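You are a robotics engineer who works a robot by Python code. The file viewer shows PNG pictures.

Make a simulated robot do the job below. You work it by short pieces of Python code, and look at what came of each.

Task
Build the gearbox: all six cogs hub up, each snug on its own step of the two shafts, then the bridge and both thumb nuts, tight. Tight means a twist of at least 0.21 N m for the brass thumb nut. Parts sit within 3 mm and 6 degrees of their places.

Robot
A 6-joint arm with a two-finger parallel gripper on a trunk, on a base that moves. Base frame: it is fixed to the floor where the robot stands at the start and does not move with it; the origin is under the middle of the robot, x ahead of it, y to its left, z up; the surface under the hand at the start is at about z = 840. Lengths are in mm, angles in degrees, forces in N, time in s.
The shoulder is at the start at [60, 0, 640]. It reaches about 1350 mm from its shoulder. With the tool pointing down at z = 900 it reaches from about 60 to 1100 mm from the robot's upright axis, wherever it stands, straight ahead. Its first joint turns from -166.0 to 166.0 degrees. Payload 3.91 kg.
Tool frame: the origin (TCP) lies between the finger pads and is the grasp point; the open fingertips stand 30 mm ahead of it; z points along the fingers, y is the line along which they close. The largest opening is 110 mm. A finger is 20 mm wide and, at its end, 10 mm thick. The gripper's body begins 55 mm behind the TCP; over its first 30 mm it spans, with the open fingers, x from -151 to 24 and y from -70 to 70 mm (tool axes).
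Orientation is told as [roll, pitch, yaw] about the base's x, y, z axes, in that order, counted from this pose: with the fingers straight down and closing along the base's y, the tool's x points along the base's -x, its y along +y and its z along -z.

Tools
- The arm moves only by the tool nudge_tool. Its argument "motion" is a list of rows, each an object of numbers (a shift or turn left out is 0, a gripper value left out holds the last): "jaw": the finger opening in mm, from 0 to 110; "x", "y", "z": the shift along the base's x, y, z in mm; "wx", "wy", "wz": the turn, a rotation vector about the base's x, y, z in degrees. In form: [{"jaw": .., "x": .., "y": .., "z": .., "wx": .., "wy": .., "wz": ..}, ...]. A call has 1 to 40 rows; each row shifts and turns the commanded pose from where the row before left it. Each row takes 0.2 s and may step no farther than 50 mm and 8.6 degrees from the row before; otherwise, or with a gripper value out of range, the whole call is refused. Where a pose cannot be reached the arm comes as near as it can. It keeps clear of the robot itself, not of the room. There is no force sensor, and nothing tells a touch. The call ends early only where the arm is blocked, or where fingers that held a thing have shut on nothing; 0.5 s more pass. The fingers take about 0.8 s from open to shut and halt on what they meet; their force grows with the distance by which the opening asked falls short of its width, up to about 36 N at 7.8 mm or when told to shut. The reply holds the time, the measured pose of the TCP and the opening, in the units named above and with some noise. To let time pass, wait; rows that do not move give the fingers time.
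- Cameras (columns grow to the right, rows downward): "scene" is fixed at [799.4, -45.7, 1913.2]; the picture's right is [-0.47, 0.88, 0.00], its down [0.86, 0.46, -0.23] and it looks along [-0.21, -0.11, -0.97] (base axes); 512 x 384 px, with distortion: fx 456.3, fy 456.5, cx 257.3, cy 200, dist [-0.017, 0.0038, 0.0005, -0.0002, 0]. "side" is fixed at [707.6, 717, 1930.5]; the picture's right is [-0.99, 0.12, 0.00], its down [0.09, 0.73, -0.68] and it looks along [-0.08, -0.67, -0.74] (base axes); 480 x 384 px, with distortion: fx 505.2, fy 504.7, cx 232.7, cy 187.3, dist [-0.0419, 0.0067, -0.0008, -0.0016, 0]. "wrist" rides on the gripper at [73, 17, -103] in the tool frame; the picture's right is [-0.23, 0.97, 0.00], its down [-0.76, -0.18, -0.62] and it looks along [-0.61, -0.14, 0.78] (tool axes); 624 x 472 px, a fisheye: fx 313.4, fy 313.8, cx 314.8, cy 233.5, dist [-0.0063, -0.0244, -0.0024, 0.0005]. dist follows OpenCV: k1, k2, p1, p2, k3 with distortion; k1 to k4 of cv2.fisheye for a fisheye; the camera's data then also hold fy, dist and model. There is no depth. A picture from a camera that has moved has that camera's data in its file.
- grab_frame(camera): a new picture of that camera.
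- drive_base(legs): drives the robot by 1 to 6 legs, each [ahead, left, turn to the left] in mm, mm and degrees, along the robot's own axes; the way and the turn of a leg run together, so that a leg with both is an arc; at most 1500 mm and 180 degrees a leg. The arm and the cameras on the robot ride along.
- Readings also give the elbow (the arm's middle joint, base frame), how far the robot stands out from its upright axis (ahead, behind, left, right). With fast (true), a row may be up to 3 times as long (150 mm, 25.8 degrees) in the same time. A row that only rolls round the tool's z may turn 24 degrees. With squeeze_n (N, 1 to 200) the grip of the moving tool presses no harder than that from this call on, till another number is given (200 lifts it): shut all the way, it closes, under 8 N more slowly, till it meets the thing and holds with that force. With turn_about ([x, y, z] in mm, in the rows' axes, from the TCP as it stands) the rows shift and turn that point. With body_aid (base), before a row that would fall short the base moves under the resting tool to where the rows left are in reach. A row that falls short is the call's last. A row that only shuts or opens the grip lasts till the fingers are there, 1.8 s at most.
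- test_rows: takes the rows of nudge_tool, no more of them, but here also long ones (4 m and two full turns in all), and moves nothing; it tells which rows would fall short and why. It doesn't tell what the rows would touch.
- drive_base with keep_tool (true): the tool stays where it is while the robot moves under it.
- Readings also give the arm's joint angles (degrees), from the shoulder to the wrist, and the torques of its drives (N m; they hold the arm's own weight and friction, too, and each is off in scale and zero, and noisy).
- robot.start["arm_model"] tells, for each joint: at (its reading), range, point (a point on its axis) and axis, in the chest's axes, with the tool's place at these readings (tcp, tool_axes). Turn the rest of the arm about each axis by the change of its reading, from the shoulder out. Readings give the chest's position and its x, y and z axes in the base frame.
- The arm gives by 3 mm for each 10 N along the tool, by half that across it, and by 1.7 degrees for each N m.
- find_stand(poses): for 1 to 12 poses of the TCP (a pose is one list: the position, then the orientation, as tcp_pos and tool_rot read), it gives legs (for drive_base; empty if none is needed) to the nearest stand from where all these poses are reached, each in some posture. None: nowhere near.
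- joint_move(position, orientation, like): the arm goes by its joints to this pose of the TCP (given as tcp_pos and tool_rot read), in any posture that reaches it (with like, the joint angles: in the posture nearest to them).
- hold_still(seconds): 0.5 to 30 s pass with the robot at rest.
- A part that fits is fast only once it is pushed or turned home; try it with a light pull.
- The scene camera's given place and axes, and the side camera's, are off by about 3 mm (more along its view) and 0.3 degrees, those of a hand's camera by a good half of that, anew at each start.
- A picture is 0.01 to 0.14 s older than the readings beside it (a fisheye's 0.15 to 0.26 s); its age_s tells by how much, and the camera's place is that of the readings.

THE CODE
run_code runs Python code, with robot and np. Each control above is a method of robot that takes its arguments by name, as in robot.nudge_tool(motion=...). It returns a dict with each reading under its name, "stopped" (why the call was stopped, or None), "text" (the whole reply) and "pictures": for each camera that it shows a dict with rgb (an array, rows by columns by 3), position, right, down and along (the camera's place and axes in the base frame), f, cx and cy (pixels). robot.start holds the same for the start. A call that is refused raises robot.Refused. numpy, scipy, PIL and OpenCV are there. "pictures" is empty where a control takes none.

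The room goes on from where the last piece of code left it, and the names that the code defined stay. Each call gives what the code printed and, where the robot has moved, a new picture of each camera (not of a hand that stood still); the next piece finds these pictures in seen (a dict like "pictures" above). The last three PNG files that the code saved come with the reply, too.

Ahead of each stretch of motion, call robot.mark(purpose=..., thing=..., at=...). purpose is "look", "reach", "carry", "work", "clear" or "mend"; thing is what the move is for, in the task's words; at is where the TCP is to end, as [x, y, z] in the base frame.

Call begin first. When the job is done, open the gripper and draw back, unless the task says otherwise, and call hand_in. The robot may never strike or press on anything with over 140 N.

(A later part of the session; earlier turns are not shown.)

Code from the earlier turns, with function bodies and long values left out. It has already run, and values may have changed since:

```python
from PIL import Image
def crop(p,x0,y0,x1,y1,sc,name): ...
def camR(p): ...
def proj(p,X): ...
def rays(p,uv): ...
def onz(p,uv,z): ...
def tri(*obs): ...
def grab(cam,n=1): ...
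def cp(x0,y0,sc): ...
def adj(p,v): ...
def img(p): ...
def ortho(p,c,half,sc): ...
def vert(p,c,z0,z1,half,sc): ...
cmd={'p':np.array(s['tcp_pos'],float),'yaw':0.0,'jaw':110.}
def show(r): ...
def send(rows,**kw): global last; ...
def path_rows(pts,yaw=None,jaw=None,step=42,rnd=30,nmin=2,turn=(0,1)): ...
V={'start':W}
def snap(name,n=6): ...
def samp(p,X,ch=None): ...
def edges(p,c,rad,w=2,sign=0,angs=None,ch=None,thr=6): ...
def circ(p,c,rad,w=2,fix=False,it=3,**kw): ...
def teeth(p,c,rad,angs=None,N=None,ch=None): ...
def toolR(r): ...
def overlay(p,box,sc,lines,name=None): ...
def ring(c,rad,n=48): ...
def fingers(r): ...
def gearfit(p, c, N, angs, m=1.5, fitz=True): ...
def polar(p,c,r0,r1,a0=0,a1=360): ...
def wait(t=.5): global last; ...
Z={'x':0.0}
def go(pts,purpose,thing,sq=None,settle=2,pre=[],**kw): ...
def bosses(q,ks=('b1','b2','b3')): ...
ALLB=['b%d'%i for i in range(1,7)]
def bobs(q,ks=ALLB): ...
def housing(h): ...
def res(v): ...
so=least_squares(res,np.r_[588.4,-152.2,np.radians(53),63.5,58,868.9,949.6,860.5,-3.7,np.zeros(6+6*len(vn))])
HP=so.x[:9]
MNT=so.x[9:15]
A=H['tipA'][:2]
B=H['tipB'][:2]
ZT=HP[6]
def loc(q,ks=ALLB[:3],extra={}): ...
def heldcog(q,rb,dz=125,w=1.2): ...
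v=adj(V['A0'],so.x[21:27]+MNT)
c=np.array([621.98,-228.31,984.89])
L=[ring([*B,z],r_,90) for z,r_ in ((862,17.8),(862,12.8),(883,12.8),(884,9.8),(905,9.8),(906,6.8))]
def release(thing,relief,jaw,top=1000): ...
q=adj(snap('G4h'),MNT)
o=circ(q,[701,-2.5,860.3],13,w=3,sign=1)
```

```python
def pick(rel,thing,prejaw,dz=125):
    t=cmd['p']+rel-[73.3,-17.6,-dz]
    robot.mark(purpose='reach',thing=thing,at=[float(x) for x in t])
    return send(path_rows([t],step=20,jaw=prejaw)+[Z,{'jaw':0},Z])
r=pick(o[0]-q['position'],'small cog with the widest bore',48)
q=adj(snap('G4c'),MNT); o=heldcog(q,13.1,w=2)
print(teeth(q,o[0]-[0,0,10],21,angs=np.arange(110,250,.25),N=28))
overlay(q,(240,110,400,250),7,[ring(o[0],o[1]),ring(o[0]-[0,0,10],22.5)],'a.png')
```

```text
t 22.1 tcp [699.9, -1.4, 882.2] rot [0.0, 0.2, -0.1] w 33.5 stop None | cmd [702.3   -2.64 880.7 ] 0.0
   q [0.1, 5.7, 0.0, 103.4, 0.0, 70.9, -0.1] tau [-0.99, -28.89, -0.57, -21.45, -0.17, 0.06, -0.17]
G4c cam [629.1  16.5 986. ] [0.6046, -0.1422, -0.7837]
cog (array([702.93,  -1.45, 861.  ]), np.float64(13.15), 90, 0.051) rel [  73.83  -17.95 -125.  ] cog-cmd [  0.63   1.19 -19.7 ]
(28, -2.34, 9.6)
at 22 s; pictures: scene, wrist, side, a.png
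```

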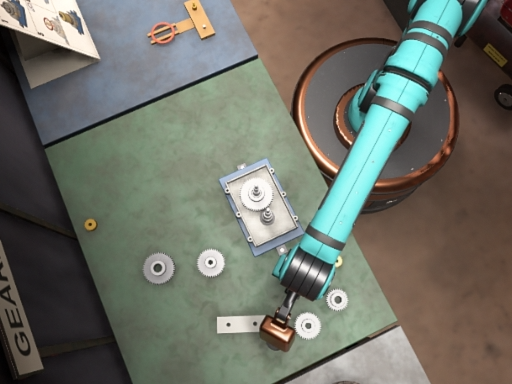

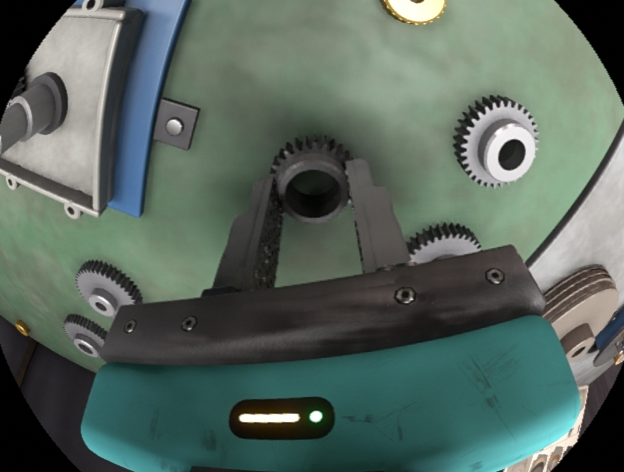

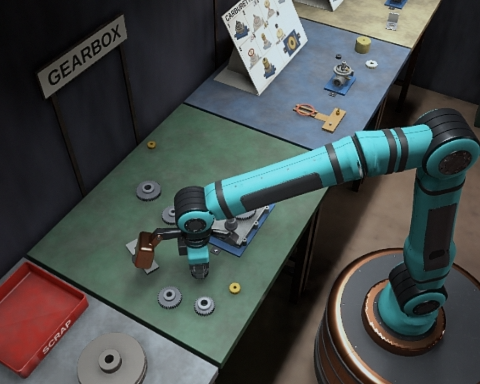

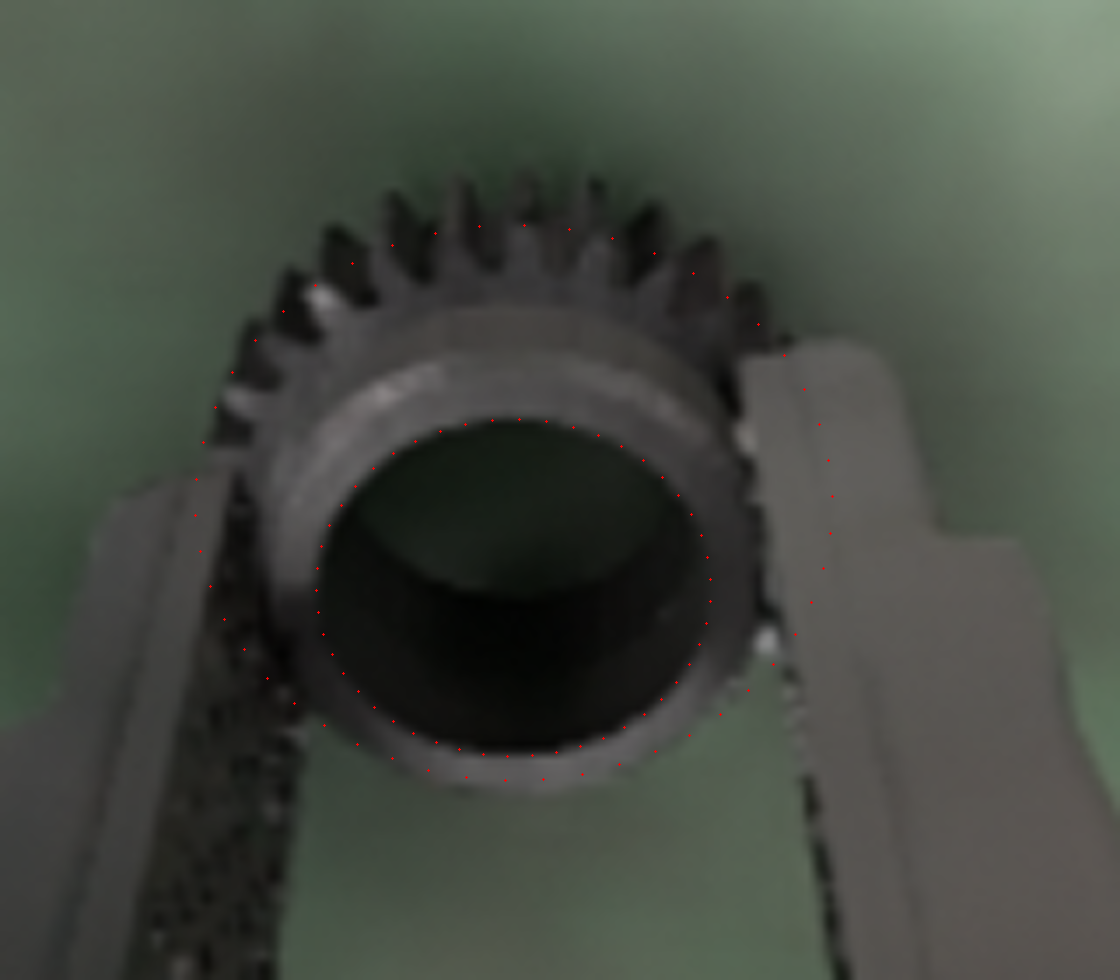

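```python
TH=np.degrees(HP[2])
def meshturn(p1,N1,p2,N2):
    e=((p1-TH)*N1+(p2-TH-180)*N2-180+180)%360-180
    return -e/N2
v=loc(V['A4']); p1=teeth(v,[*A,874.3],39,angs=np.arange(100,270,.25),N=52); print(p1)
dy=meshturn(p1[1],52,-2.3,28); print('turn',dy)
r=go([[702,-2.7,950],[660,-58,1012],[606.2,-128.6,1012],[606.2,-128.6,975]],'carry','small cog with the widest bore',yaw=dy,rnd=14,settle=0)
r=go([[606.2,-128.6,931]],'carry','small cog with the widest bore',step=20)
q=loc(snap('B1',8)); o=heldcog(q,13.15); print('err',o[0][:2]-B)
p1=teeth(q,[*A,874.3],39,angs=np.arange(100,290,.25),N=52); p2=teeth(q,o[0]-[0,0,10],21,angs=np.arange(115,250,.25),N=28); print(p1,p2,meshturn(p1[1],52,p2[1],28))
def toothpts(c,N,ph):
    a=np.radians(ph+np.arange(N)*360/N); return np.concatenate([np.c_[c[0]+r_*np.cos(a),c[1]+r_*np.sin(a),np.full(N,c[2])] for r_ in (N*.75-1,N*.75,N*.75+1)])
overlay(q,(170,60,400,260),6,[ring(o[0],o[1]),toothpts([*A,874.3],52,p1[1]),toothpts(o[0]-[0,0,10],28,p2[1]),ring([*B,906],6.8)],'a.png')
```

```text
loc ['b1', 'b2', 'b3'] d [ 0.36  0.09  0.43 -0.01  0.06  0.02] cost 1.5
(52, -2.56, 24.6)
turn -2.3449663499443756
t 24.5 tcp [605.8, -128.2, 976.1] rot [-0.3, 0.1, -2.3] w 33.5 stop None | cmd [ 606.2 -128.6  975. ] -2.34
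   q [13.1, -3.5, 0.0, 103.6, -0.2, 79.7, -10.8] tau [-1.15, -21.01, -0.33, -23.28, -0.16, -0.17, -0.17]
t 25.8 tcp [603.3, -127.4, 932.2] rot [-0.3, 0.0, -2.3] w 33.5 stop None | cmd [ 606.2 -128.6  931. ] -2.34
   q [13.2, -3.0, 0.0, 107.7, -0.2, 75.1, -10.9] tau [-1.1, -21.13, -0.55, -23.11, -0.15, -0.18, -0.14]
B1 cam [ 532.4 -107.9 1036.6] [0.6016, -0.1685, -0.7808]
loc ['b1', 'b2', 'b3'] d [ 0.54  1.09 -0.9   0.01 -0.03  0.07] cost 4.6
cog (array([ 607.63, -125.38,  912.98]), np.float64(14.05), 67, 0.346) rel [  74.8   -17.93 -125.  ] cog-cmd [  1.43   3.22 -18.02]
err [1.34 2.68]
(52, -2.54, 21.7) (28, 4.36, 5.5) 3.8150336500556086
at 26 s; pictures: scene, wrist, side, a.png
```

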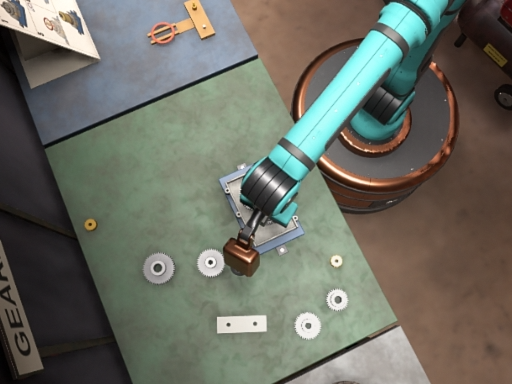

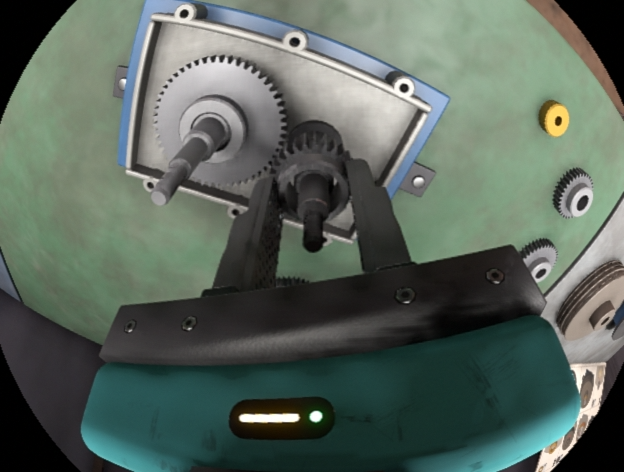

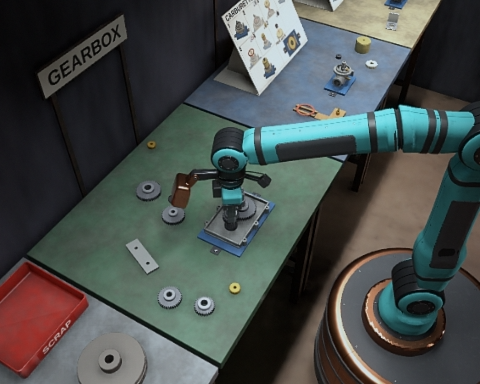

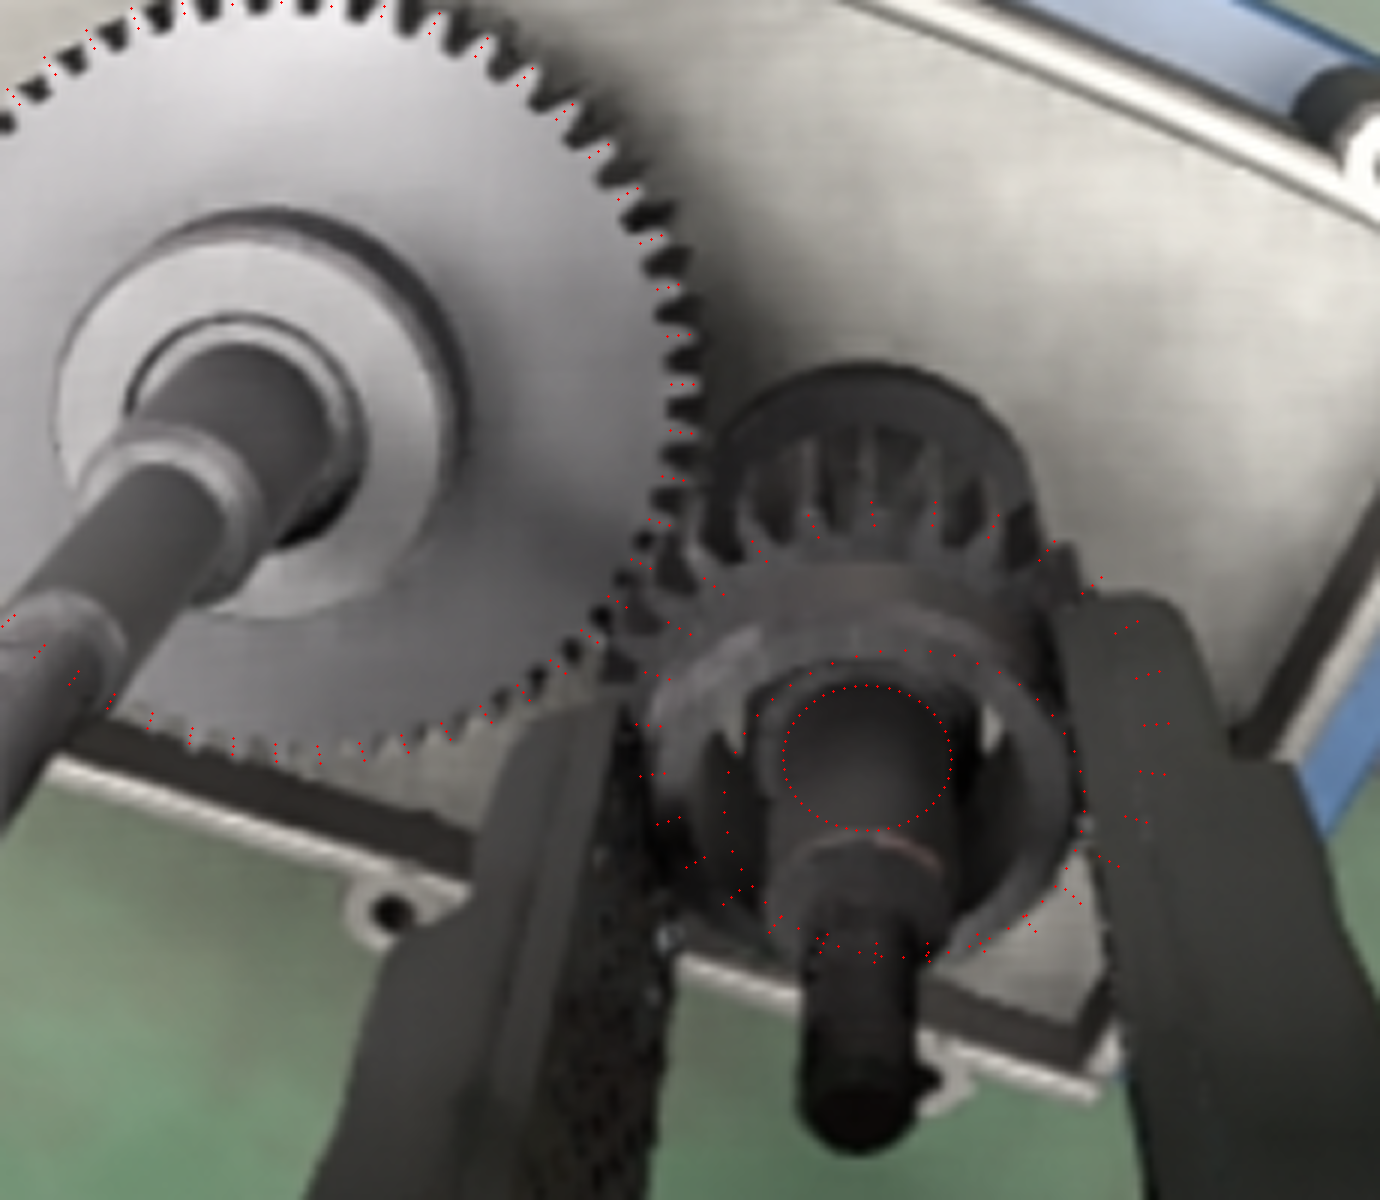

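```python
def tocam(q,X): return camR(q)@(np.array(X)-q['position'])
def fromcam(q,c): return q['position']+c@camR(q)
g=adj(V['G4c'],MNT); HC=tocam(g,g['position']+[73.83,-17.95,-125])
def check(q,rb,T):
    c=fromcam(q,HC); o=circ(q,c,rb,w=.9); print('pred',c,'fit',o,'err',c[:2]-T,'cog-cmd',c-cmd['p']); return c
c=check(q,13.15,B)
p2=teeth(q,c-[0,0,10],21,angs=np.arange(115,250,.25),N=28); print(p1,p2,meshturn(p1[1],52,p2[1],28))
print(circ(q,[*A,884],11.6,w=.8,sign=1,angs=np.arange(0,200,4)),gearfit(q,[*A,874],52,np.arange(0,360,.25)))
overlay(q,(230,100,400,260),7,[ring(c,13.15),toothpts([*A,874.3],52,p1[1]),toothpts(c-[0,0,10],28,p2[1]),ring([*B,906],6.8),ring([*B,ZT],3)],'a.png')
```

```text
pred [ 606.43 -128.65  913.36] fit (array([ 606.4 , -128.76,  913.36]), np.float64(13.24), 78, 0.163) err [ 0.15 -0.59] cog-cmd [  0.23  -0.05 -17.64]
(52, -2.54, 21.7) (28, -4.51, 9.4) -0.1721092070872276
(array([ 570.45, -175.77,  884.  ]), np.float64(11.7), 50, 0.051) (array([ 570.71, -176.14,  874.  ]), -2.29, np.float64(0.444))
at 26 s; pictures: a.png
```

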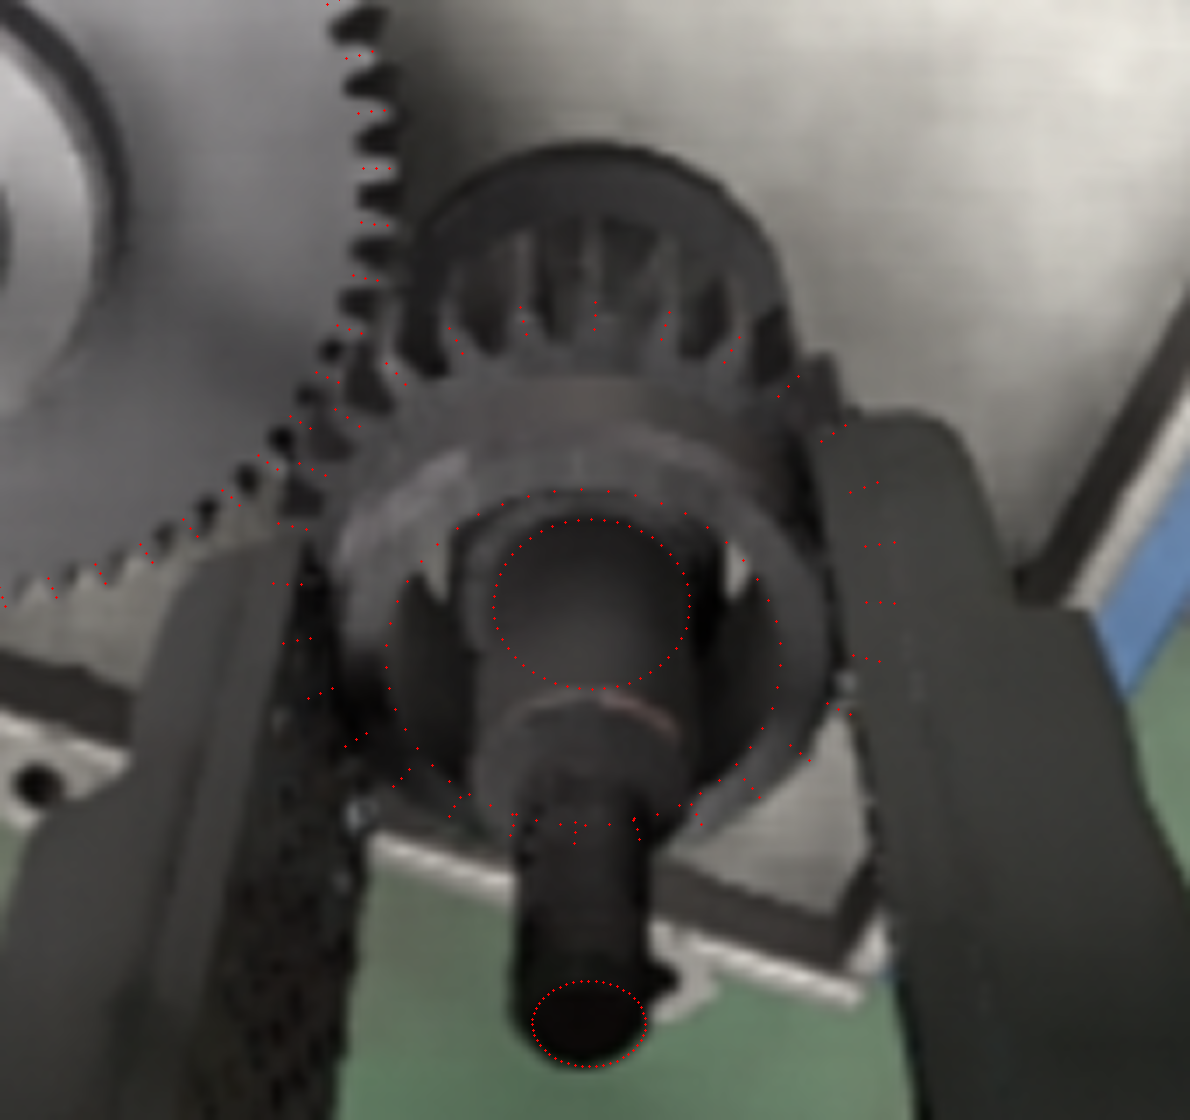

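```python
def force(r,r0): return (r['joint torques'][3]-r0['joint torques'][3])/.58
r0=last
robot.mark(purpose='carry',thing='small cog with the widest bore',at=[606.2,-128.2,903])
r=send([{'y':.35,'x':-.1,'z':-2},{'z':-4},{'z':-4},{'z':-4},{'z':-4},{'z':-3.5},Z]); print('F',force(r,r0))
if force(r,r0)<5:
    robot.mark(purpose='work',thing='small cog with the widest bore',at=[606.2,-128.2,903])
    r=send([{'z':-4},{'z':-4},{'z':-2.5},{'z':-1.5},Z,Z]); print('F',force(r,r0))
q=loc(snap('B2',8),ALLB[:5]); c=check(q,13.15,B)
Image.fromarray(np.clip(overlay(q,(130,70,400,290),5,[ring(c,13.15),ring([*B,906],6.8)])*1.3,0,255).astype(np.uint8)).save('a.png')
```

```text
t 27.5 tcp [603.1, -127.9, 911.2] rot [-0.3, 0.0, -2.3] w 33.5 stop None | cmd [ 606.1  -128.25  909.5 ] -2.34
   q [13.1, -2.6, 0.0, 109.6, -0.2, 72.8, -10.7] tau [-1.07, -21.68, -0.64, -23.09, -0.15, -0.11, -0.17]
F 0.03448275862068892
t 28.7 tcp [604.6, -126.7, 905.3] rot [-0.3, -0.1, -2.2] w 33.3 stop None | cmd [ 606.1  -128.25  897.5 ] -2.34
   q [13.1, -2.4, 0.0, 110.0, -0.1, 72.1, -10.9] tau [-1.93, -12.07, -0.33, -14.27, -0.14, -0.05, -0.05]
F 15.24137931034483
B2 cam [ 532.4 -107.  1009.3] [0.6035, -0.1678, -0.7794]
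loc ['b1', 'b2', 'b3', 'b4', 'b5'] d [ 0.05  0.08  0.75 -0.03 -0.04  0.11] cost 6.6
pred [ 606.73 -128.22  884.24] fit (array([ 606.34, -128.2 ,  884.24]), np.float64(13.15), 62, 0.104) err [ 0.44 -0.16] cog-cmd [  0.63   0.03 -13.26]
at 29 s; pictures: scene, wrist, side, a.png
```

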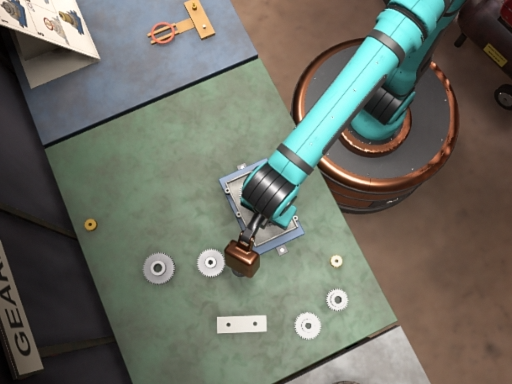

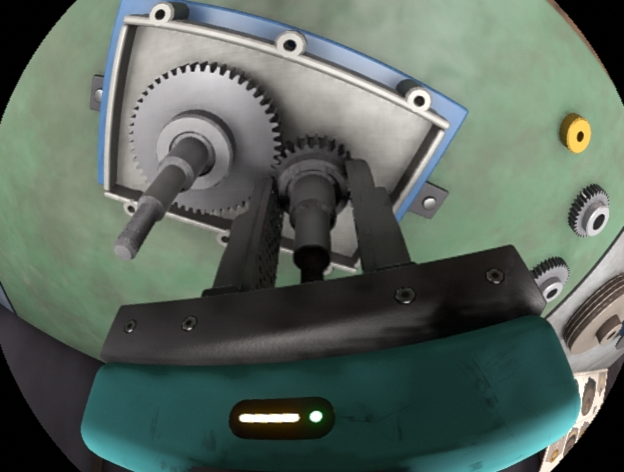

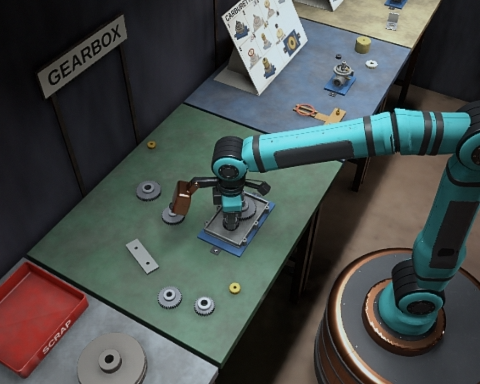

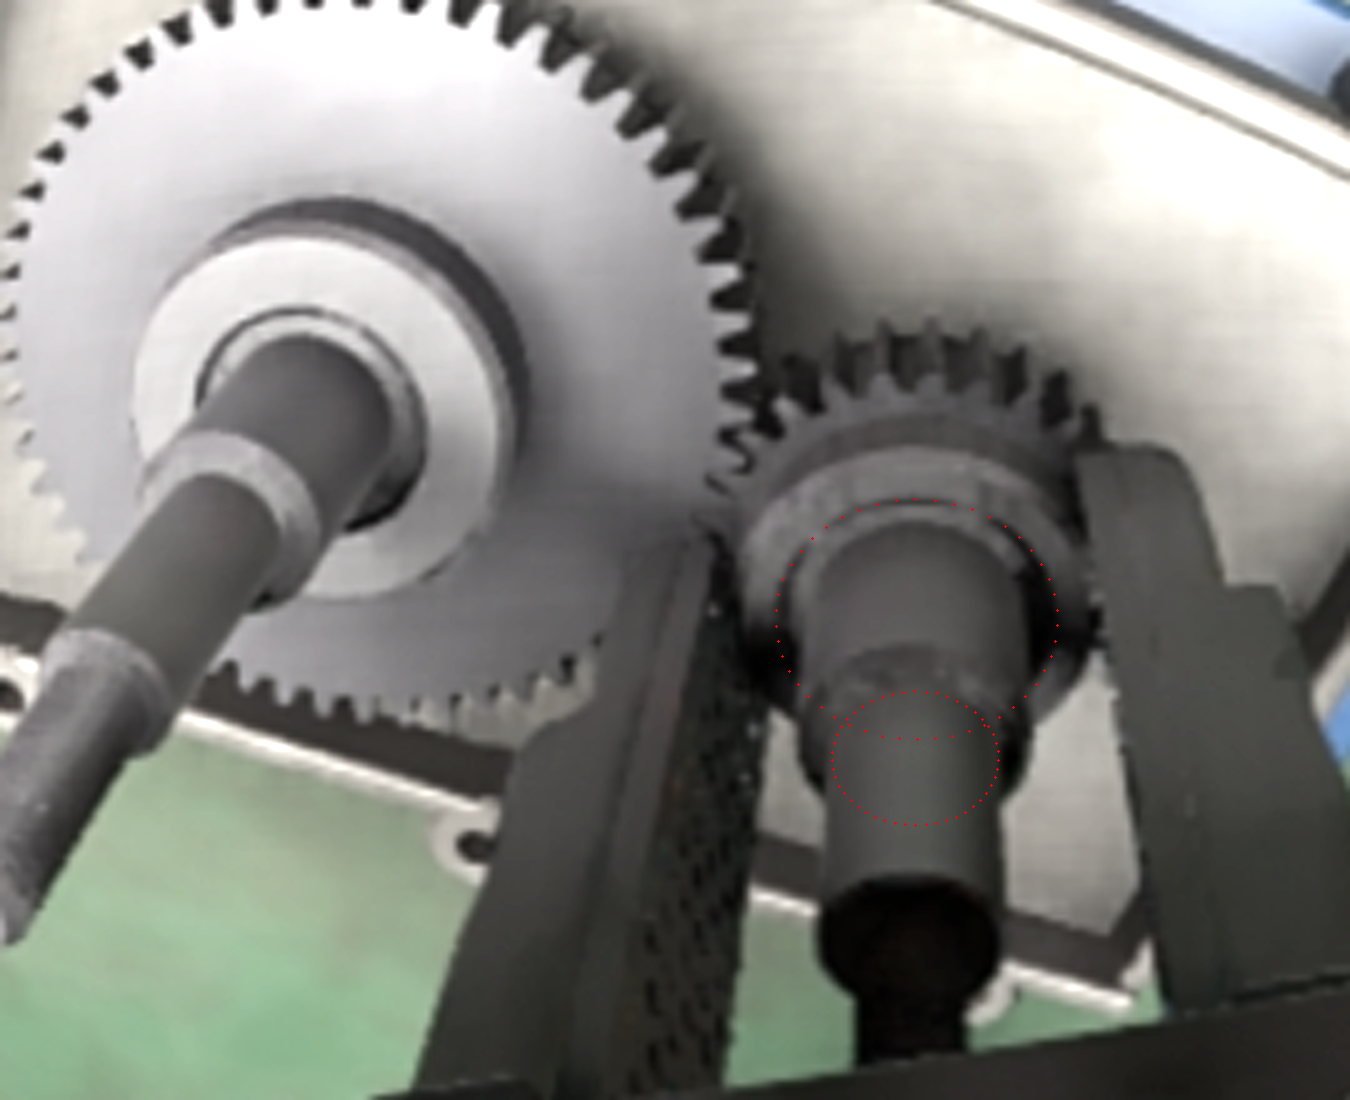

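```python
g=adj(V['G4h'],MNT); o5=circ(g,onz(g,(470,123),860.3)[0],8.6,w=2,sign=1); print(o5,teeth(g,o5[0]-[0,0,10],24))
T5='cog with the 17 mm bore'
release('small cog with the widest bore',5.5,50)
r=go([[606.1,-128.25,1012],[660,5,1000],[o5[0][0]-.5,o5[0][1]-2.3,930]],'reach',T5,rnd=22,yaw=0,turn=(.3,1))
q=adj(snap('G5h'),MNT)
o=circ(q,o5[0],8.6,w=3,sign=1); print(o,teeth(q,o[0]-[0,0,10],24)); print('rel',o[0]-q['position'])
overlay(q,(230,70,420,230),5,[ring(o[0],o[1])],'a.png')
```

```text
(array([700.06, 100.4 , 860.3 ]), np.float64(8.62), 90, 0.051) (32, 2.88, 37.1)
t 29.4 tcp [604.5, -126.5, 904.9] rot [-0.4, 0.0, -2.2] w 50.4 stop None | cmd [ 606.1  -128.25  903.  ] -2.34
   q [13.1, -2.5, 0.0, 110.1, -0.3, 72.1, -10.8] tau [-1.87, -18.6, -0.51, -20.08, -0.2, -0.03, -0.11]
t 32.1 tcp [698.6, 100.5, 931.2] rot [-0.3, 0.3, -0.2] w 50.5 stop None | cmd [699.56  98.1  930.  ] -0.0
   q [-9.0, 5.2, 0.0, 98.6, -0.1, 76.1, 9.2] tau [-1.84, -28.84, -0.43, -22.48, -0.24, 0.0, -0.2]
G5h cam [ 625.7  117.3 1033.9] [0.6035, -0.1448, -0.7841]
(array([698.53, 101.85, 860.3 ]), np.float64(8.48), 90, 0.052) (32, 2.81, 14.6)
rel [  72.83  -15.45 -173.6 ]
at 32 s; pictures: scene, wrist, side, a.png
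```

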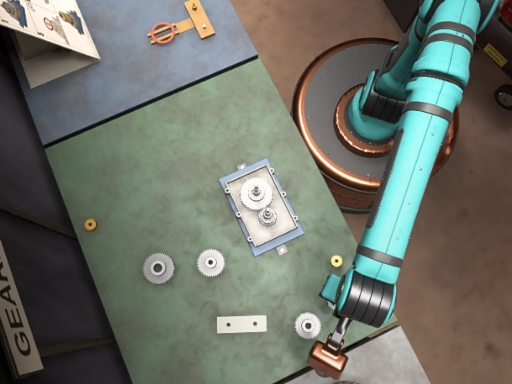

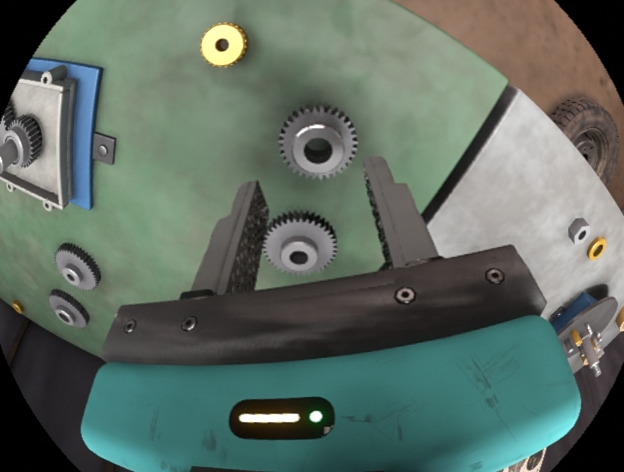

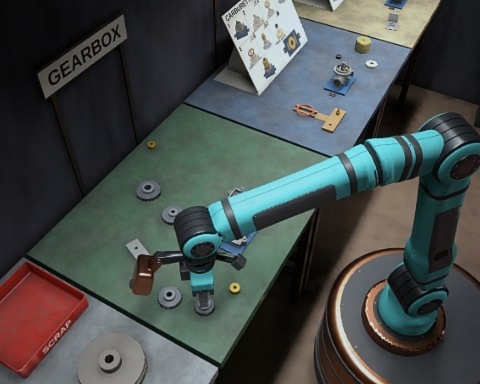

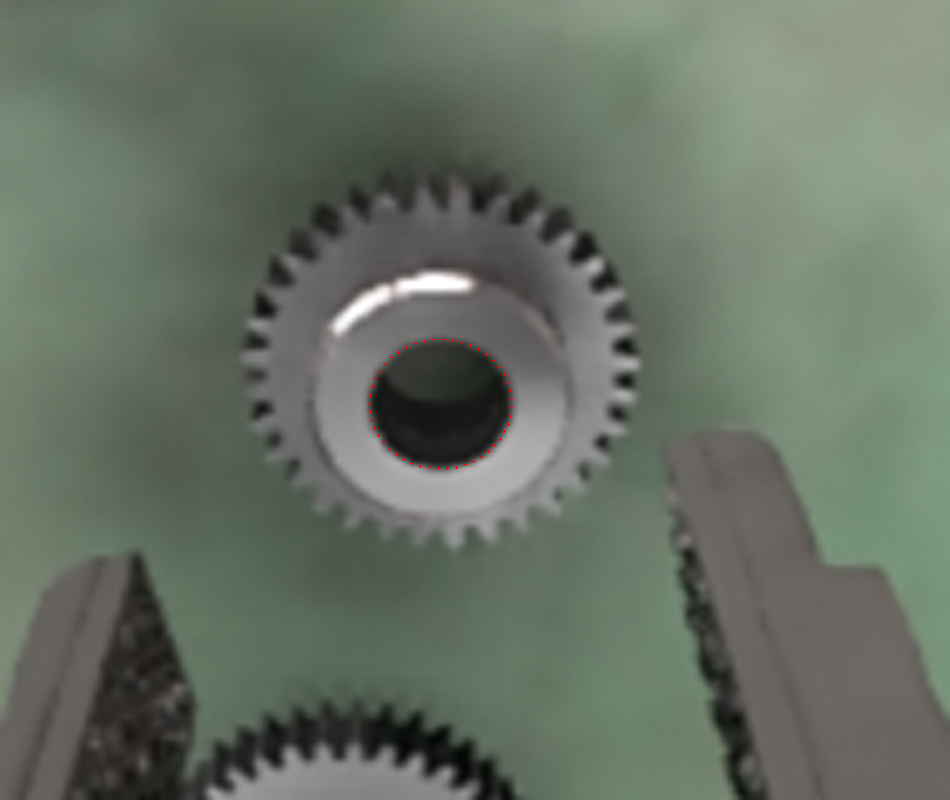

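```python
r=pick(o[0]-q['position'],T5,46)
g=adj(snap('G5c'),MNT); o=heldcog(g,8.6,w=2); HC=tocam(g,o[0])
assert 28<r['grip_width']<36 and o[3]<.15
r=go([[cmd['p'][0],cmd['p'][1],950],[655,5,1012],[570,-176.3,1012],[570,-176.3,985]],'carry',T5,rnd=14,settle=0)
r=go([[570,-176.3,953]],'carry',T5,step=16)
q=loc(snap('A5',8),ALLB[:4]); c=check(q,8.6,A)
def bright(im,name,k=1.4): Image.fromarray(np.clip(im*k,0,255).astype(np.uint8)).save(name)
bright(overlay(q,(240,110,400,250),7,[ring(c,8.6),ring([*A,928],5.3),ring([*A,ZT],3)]),'a.png')
```

```text
t 34.1 tcp [696.8, 101.4, 884.5] rot [-0.4, 0.3, -0.2] w 31.8 stop None | cmd [699.09 100.24 881.4 ] -0.0
   q [-9.1, 6.2, 0.0, 102.7, -0.2, 71.2, 9.4] tau [-1.61, -28.58, -0.37, -21.77, -0.37, -0.07, -0.12]
G5c cam [625.6 121.1 986.7] [0.6051, -0.1455, -0.7827]
cog (array([698.45, 102.84, 861.7 ]), np.float64(8.56), 90, 0.054) rel [  72.85  -18.26 -125.  ] cog-cmd [ -0.64   2.6  -19.7 ]
t 37.0 tcp [569.4, -175.8, 988.1] rot [-0.3, 0.3, -0.2] w 31.8 stop None | cmd [ 570.  -176.3  985. ] -0.0
   q [19.0, -5.6, 0.0, 104.6, -0.1, 81.0, -18.9] tau [-2.0, -19.3, -0.69, -23.73, -0.23, -0.14, -0.1]
t 37.9 tcp [569.2, -176.3, 955.4] rot [-0.2, 0.3, -0.2] w 31.8 stop None | cmd [ 570.  -176.3  953. ] -0.0
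   q [19.1, -5.3, 0.0, 107.7, -0.1, 77.6, -18.9] tau [-1.36, -19.4, -0.58, -23.7, -0.13, -0.13, -0.17]
A5 cam [ 496.8 -158.5 1058.1] [0.604, -0.1434, -0.784]
loc ['b1', 'b2', 'b3', 'b4'] d [ 0.23  0.9  -1.78  0.05 -0.03 -0.04] cost 6.7
pred [ 569.25 -176.02  934.96] fit (array([ 569.26, -176.04,  934.96]), np.float64(8.57), 87, 0.098) err [-0.89 -0.07] cog-cmd [ -0.75   0.28 -18.04]
at 38 s; pictures: scene, wrist, side, a.png
```

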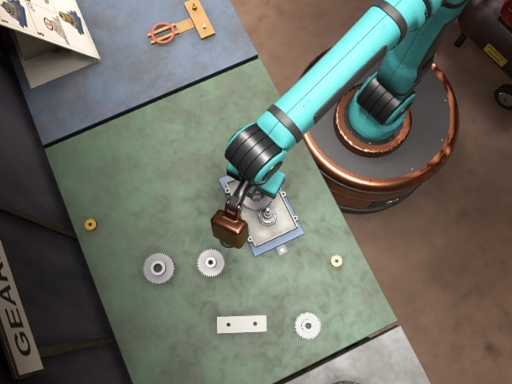

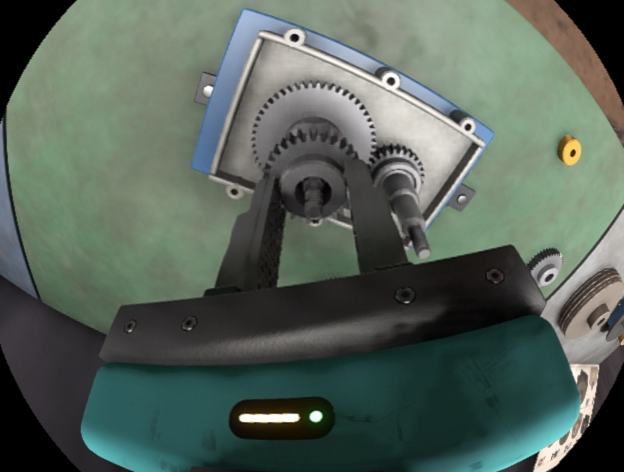

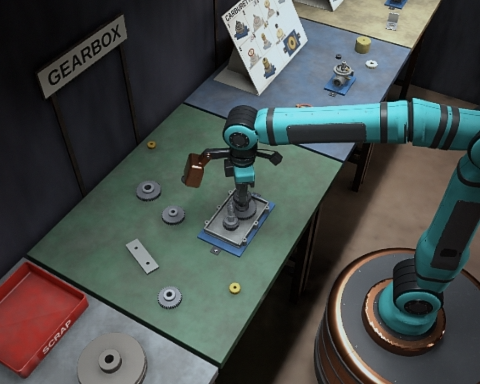

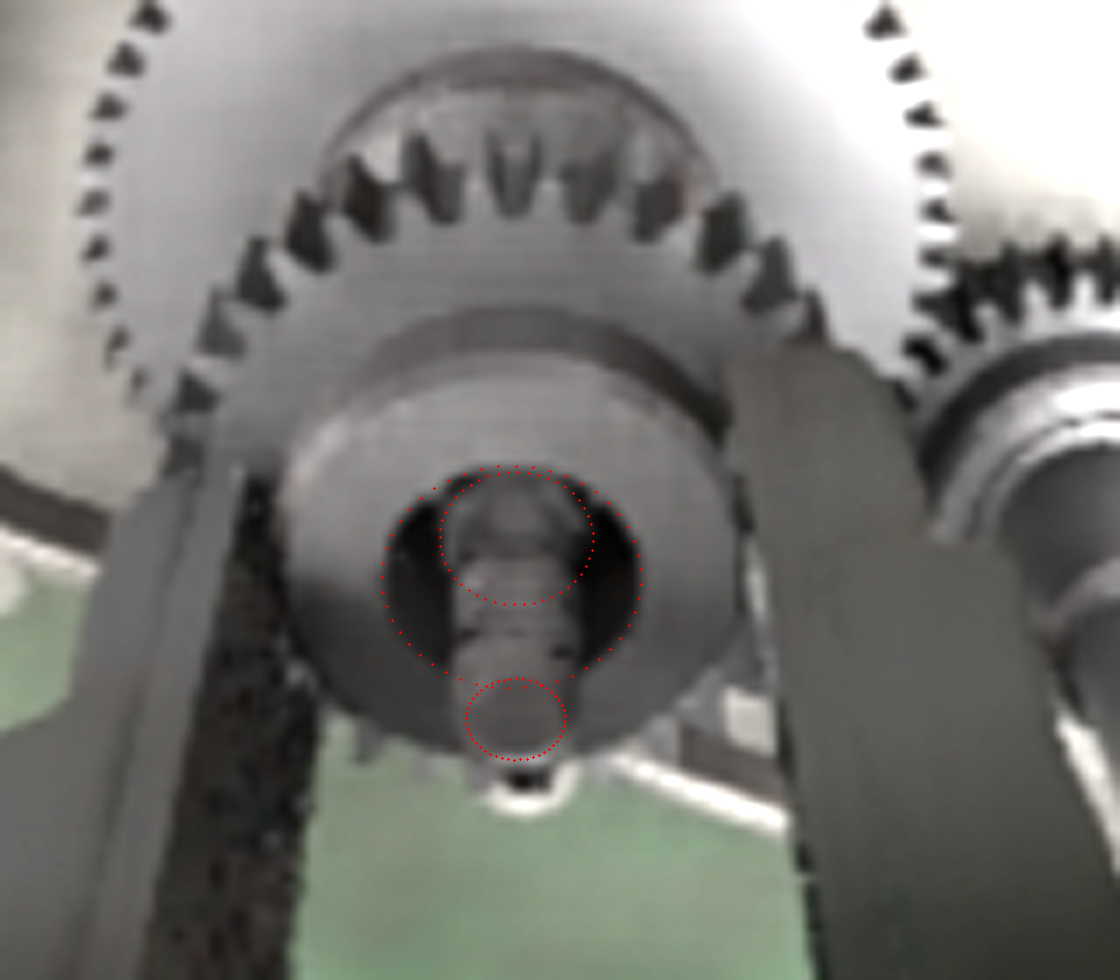

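```python
def insert(thing,dxy,drop,wz=0):
    r0=last; at=[float(cmd['p'][0]+dxy[0]),float(cmd['p'][1]+dxy[1]),float(cmd['p'][2]-drop)]
    robot.mark(purpose='carry',thing=thing,at=at)
    d=drop-8-2; n=int(np.ceil(d/4))
    r=send([{'x':float(dxy[0]),'y':float(dxy[1]),'z':-2,'wz':float(wz)}]+[{'z':-d/n}]*n+[Z]); print('F',force(r,r0))
    if force(r,r0)<5:
        robot.mark(purpose='work',thing=thing,at=at)
        r=send([{'z':-4},{'z':-4},{'z':-2.5},{'z':-1.5},Z,Z]); print('F',force(r,r0))
insert(T5,(.7,0),c[2]-906.2)
q=loc(snap('A6',8),ALLB[:4]); c=check(q,8.6,A)
bright(overlay(q,(220,90,460,290),5,[ring(c,8.6),ring([*A,928],5.3)]),'a.png',1.2)
p1=teeth(q,[*A,896.3],24,angs=np.arange(115,250,.25),N=32); print(p1)
```

```text
t 39.6 tcp [569.8, -175.3, 933.9] rot [-0.2, 0.3, -0.2] w 31.6 stop None | cmd [ 570.7  -176.3   932.24] -0.0
   q [19.0, -4.9, 0.0, 109.6, -0.1, 75.4, -18.8] tau [-1.14, -19.74, -0.54, -23.77, -0.1, -0.15, -0.18]
F -0.1206896551724143
t 40.8 tcp [569.5, -176.5, 929.5] rot [-0.4, 0.2, -0.3] w 31.6 stop None | cmd [ 570.7  -176.3   920.24] -0.0
   q [19.0, -4.8, 0.0, 110.0, -0.2, 74.8, -18.6] tau [-3.11, -8.35, -0.63, -13.63, 0.3, -0.36, -0.19]
F 17.36206896551724
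A6 cam [ 496.2 -158.7 1032.9] [0.6047, -0.1483, -0.7826]
loc ['b1', 'b2', 'b3', 'b4'] d [ 1.03 -0.39  0.49 -0.01 -0.11  0.09] cost 3.2
pred [ 569.27 -176.06  907.27] fit (array([ 569.23, -176.08,  907.27]), np.float64(8.62), 72, 0.054) err [-0.87 -0.11] cog-cmd [ -1.43   0.24 -12.96]
(32, -4.58, 19.0)
at 41 s; pictures: scene, wrist, side, a.png
```

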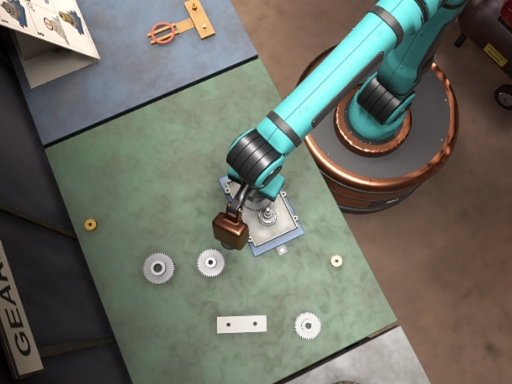

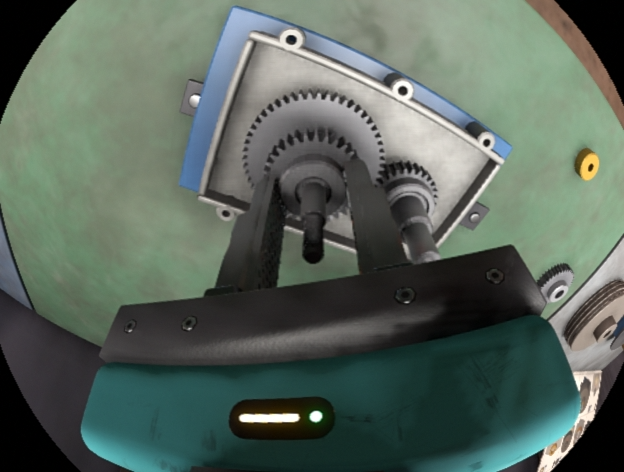

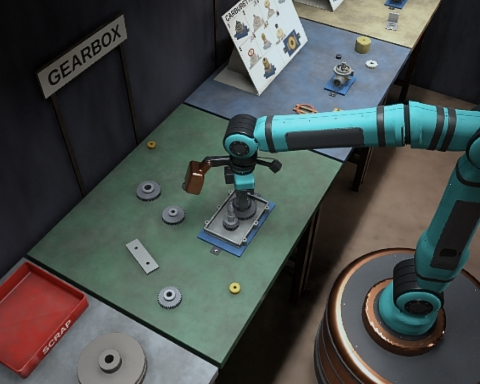

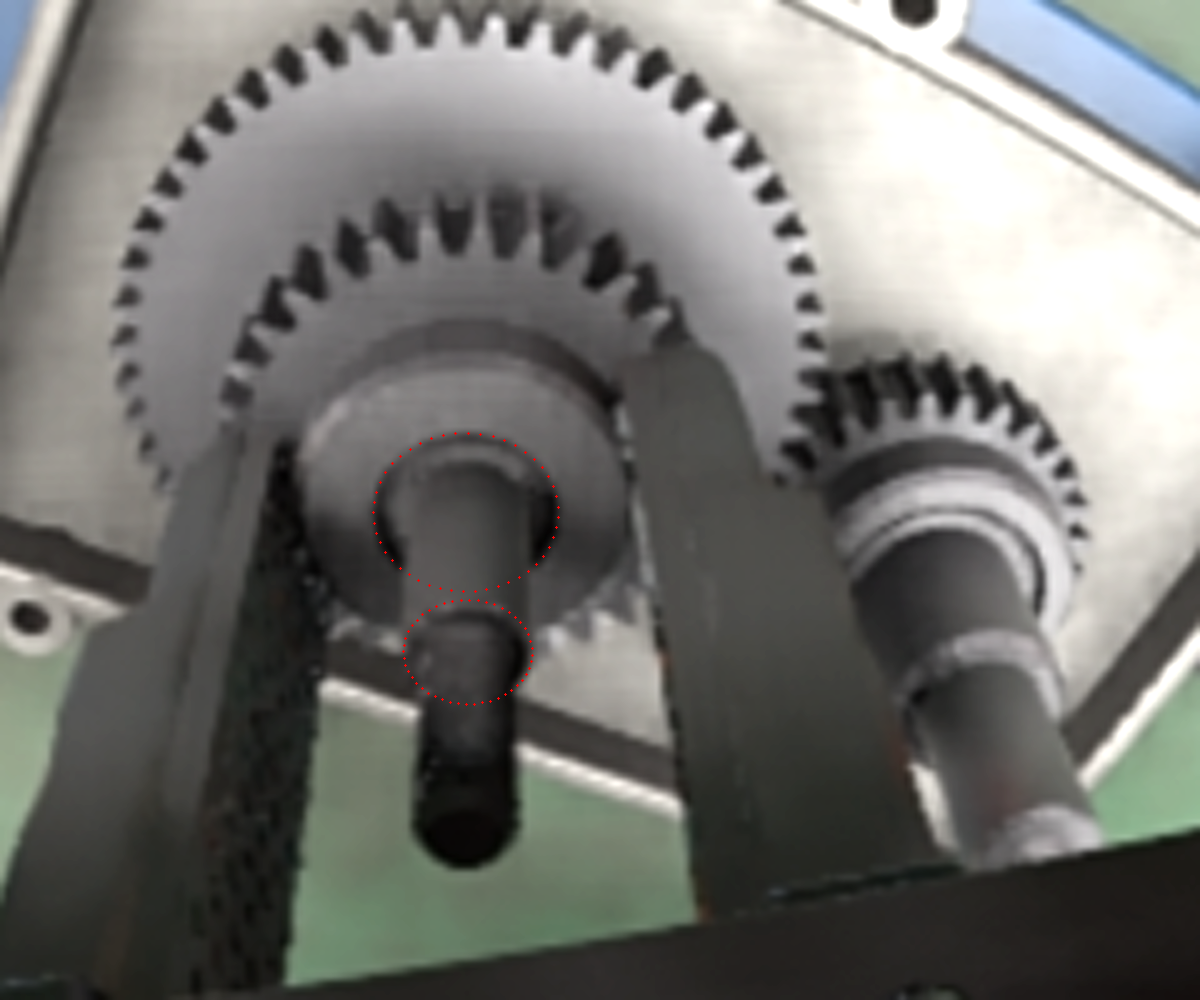

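```python
T2='cog with the 20 mm bore'
release(T5,6,52)
r=go([[570.7,-176.3,1010],[740,-255,1000],[827.3,-296,930]],'reach',T2,rnd=22)
q=adj(snap('G2h'),MNT)
o=circ(q,onz(q,(315.5,150),860.3)[0],10.1,w=4,sign=1,it=4); print(o,teeth(q,o[0]-[0,0,10],36)); print('rel',o[0]-q['position'])
overlay(q,(230,70,420,230),5,[ring(o[0],o[1])],'a.png')
```

```text
t 41.6 tcp [568.6, -175.1, 928.0] rot [-0.1, 0.2, 0.2] w 51.5 stop None | cmd [ 570.7  -176.3   926.24] -0.0
   q [18.9, -4.8, 0.0, 110.1, -0.2, 74.7, -19.1] tau [-1.12, -18.53, -0.44, -22.76, -0.15, -0.03, -0.17]
t 44.9 tcp [825.3, -295.5, 932.2] rot [-0.1, 0.2, 0.2] w 51.5 stop None | cmd [ 827.3 -296.   930. ] -0.0
   q [21.1, 22.3, 0.0, 75.5, -0.1, 82.0, -21.2] tau [-1.55, -45.31, -0.43, -22.63, -0.16, -0.17, -0.17]
G2h cam [ 754.4 -278.5 1036. ] [0.6055, -0.1413, -0.7832]
(array([ 828.59, -296.2 ,  860.3 ]), np.float64(10.2), 90, 0.056) (48, 1.39, 17.4)
rel [  74.19  -17.7  -175.7 ]
at 45 s; pictures: scene, wrist, side, a.png
```

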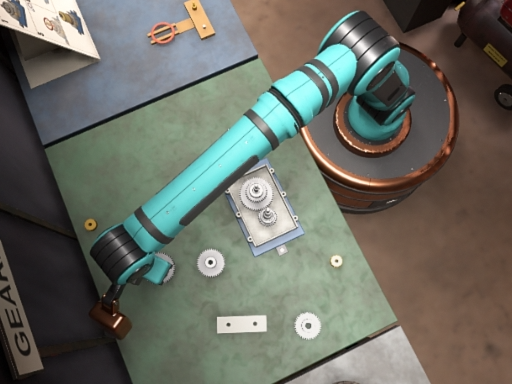

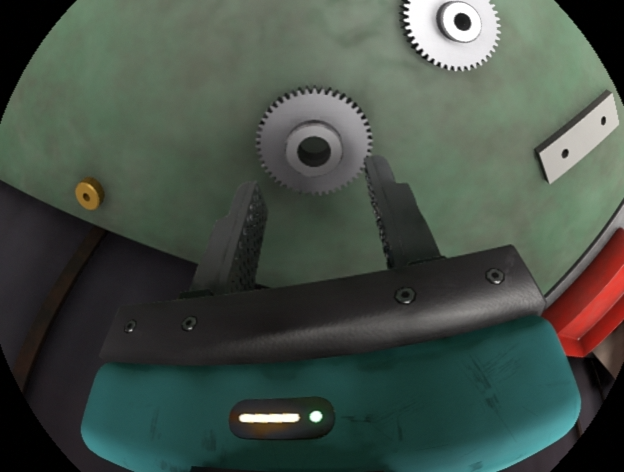

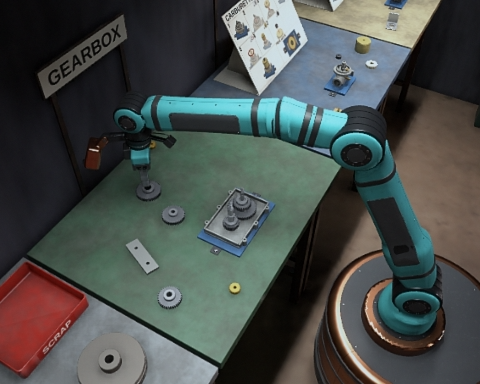

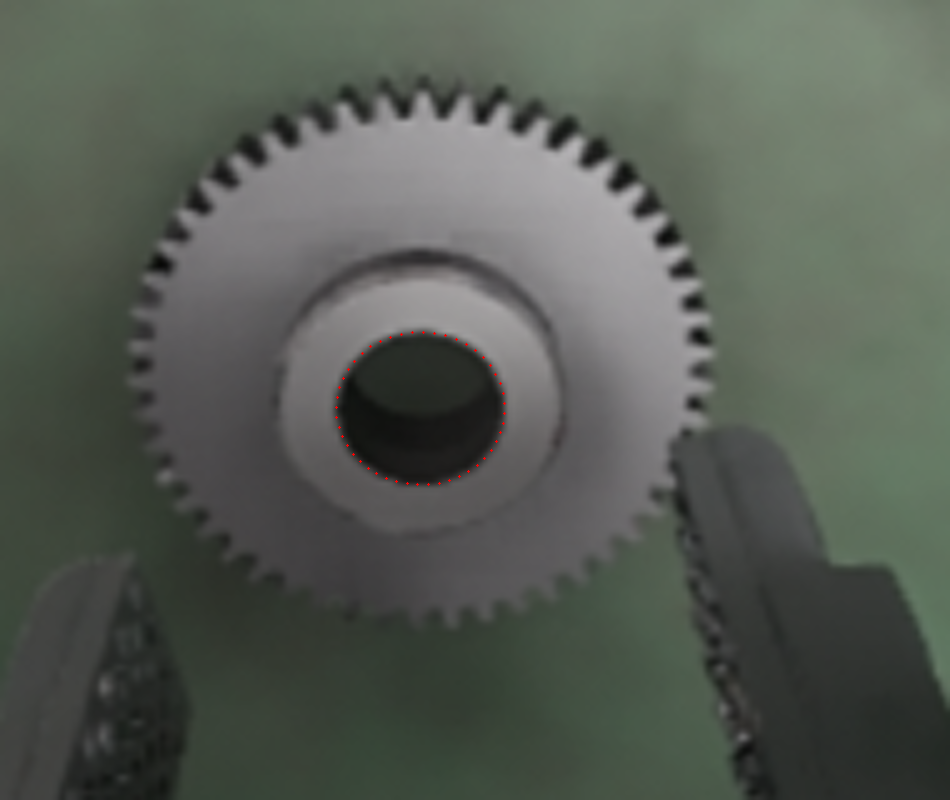

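```python
def held(name,rb,N):
    global HC
    g=adj(snap(name),MNT); o=heldcog(g,rb,w=2); d1=125*rb/o[1]; d2=g['position'][2]-860.4; dz=(d1+d2)/2 if rb>8 else (d1+2*d2)/3
    HC=tocam(g,o[0])*dz/125; c=fromcam(g,HC); t=teeth(g,c-[0,0,10],N*.75,angs=np.arange(105,255,.25),N=N); print('dz',d1,d2,'teeth',t)
    assert o[3]<.15 and abs(dz-125)<3
    return t
r=pick(o[0]-q['position'],T2,48)
p2=held('G2c',10.18,48)
assert 30<r['grip_width']<38
dy=meshturn(p1[1],32,p2[1],48); print('turn',dy)
r=go([[cmd['p'][0],cmd['p'][1],950],[720,-214,1012],[606.2,-128.8,1012],[606.2,-128.8,985]],'carry',T2,rnd=14,settle=0,yaw=dy,turn=(.2,.9))
r=go([[606.2,-128.6,953]],'carry',T2,step=16)
q=loc(snap('B3',8),ALLB[:4]); c=check(q,10.18,B)
g1=gearfit(q,[*A,896],32,np.arange(100,330,.25)); print(g1)
p1=teeth(q,[*A,896],24,angs=np.arange(100,330,.25),N=32); p2=teeth(q,c-[0,0,10],36,angs=np.arange(105,255,.25),N=48); print(p1,p2,meshturn(p1[1],32,p2[1],48))
bright(overlay(q,(160,60,400,260),6,[ring(c,10.18),ring([*B,928],6.8),ring([*B,ZT],3),ring([*A,ZT],3),toothpts([*A,896],32,p1[1]),toothpts(c-[0,0,10],48,p2[1])]),'a.png',1.2)
```

```text
t 46.9 tcp [827.3, -294.2, 881.9] rot [-0.1, 0.2, 0.2] w 34.8 stop None | cmd [ 828.19 -296.1   879.3 ] -0.0
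   q [21.0, 22.9, 0.0, 79.9, -0.1, 77.1, -21.2] tau [-0.22, -43.68, -0.5, -21.85, 0.07, 0.13, -0.21]
G2c cam [ 756.4 -277.6  985.8] [0.6028, -0.141, -0.7854]
cog (array([ 828.47, -295.39,  860.8 ]), np.float64(10.12), 90, 0.051) rel [  72.07  -17.79 -125.  ] cog-cmd [  0.28   0.7  -18.5 ]
dz 125.7411067193676 125.39995312054191 teeth (48, 1.13, 26.7)
turn -3.5595637041342343
t 50.1 tcp [605.9, -126.7, 986.1] rot [0.0, 0.1, -3.6] w 34.8 stop None | cmd [ 606.2 -128.8  985. ] -3.56
   q [13.1, -3.6, 0.0, 102.7, -0.1, 80.9, -9.4] tau [-1.36, -21.79, -0.53, -25.07, -0.15, -0.01, -0.24]
t 51.4 tcp [604.7, -126.4, 954.6] rot [0.0, 0.3, -3.7] w 34.8 stop None | cmd [ 606.2 -128.6  953. ] -3.56
   q [13.0, -3.3, 0.0, 105.7, -0.1, 77.6, -9.3] tau [-1.49, -22.63, -0.45, -24.84, -0.21, -0.15, -0.12]
B3 cam [ 534.1 -105.7 1058.8] [0.5936, -0.1806, -0.7843]
loc ['b1', 'b2', 'b3', 'b4'] d [ 0.73 -0.06 -0.76 -0.02 -0.04  0.05] cost 2.6
pred [ 605.11 -127.33  933.89] fit (array([ 605.12, -127.38,  933.89]), np.float64(10.13), 82, 0.098) err [-1.18  0.73] cog-cmd [ -1.09   1.27 -19.11]
(array([ 570.51, -175.84,  896.  ]), -4.18, np.float64(0.506))
(32, -4.48, 23.3) (48, -2.85, 31.2) 0.35376962919913996
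at 51 s; pictures: scene, wrist, side, a.png
```

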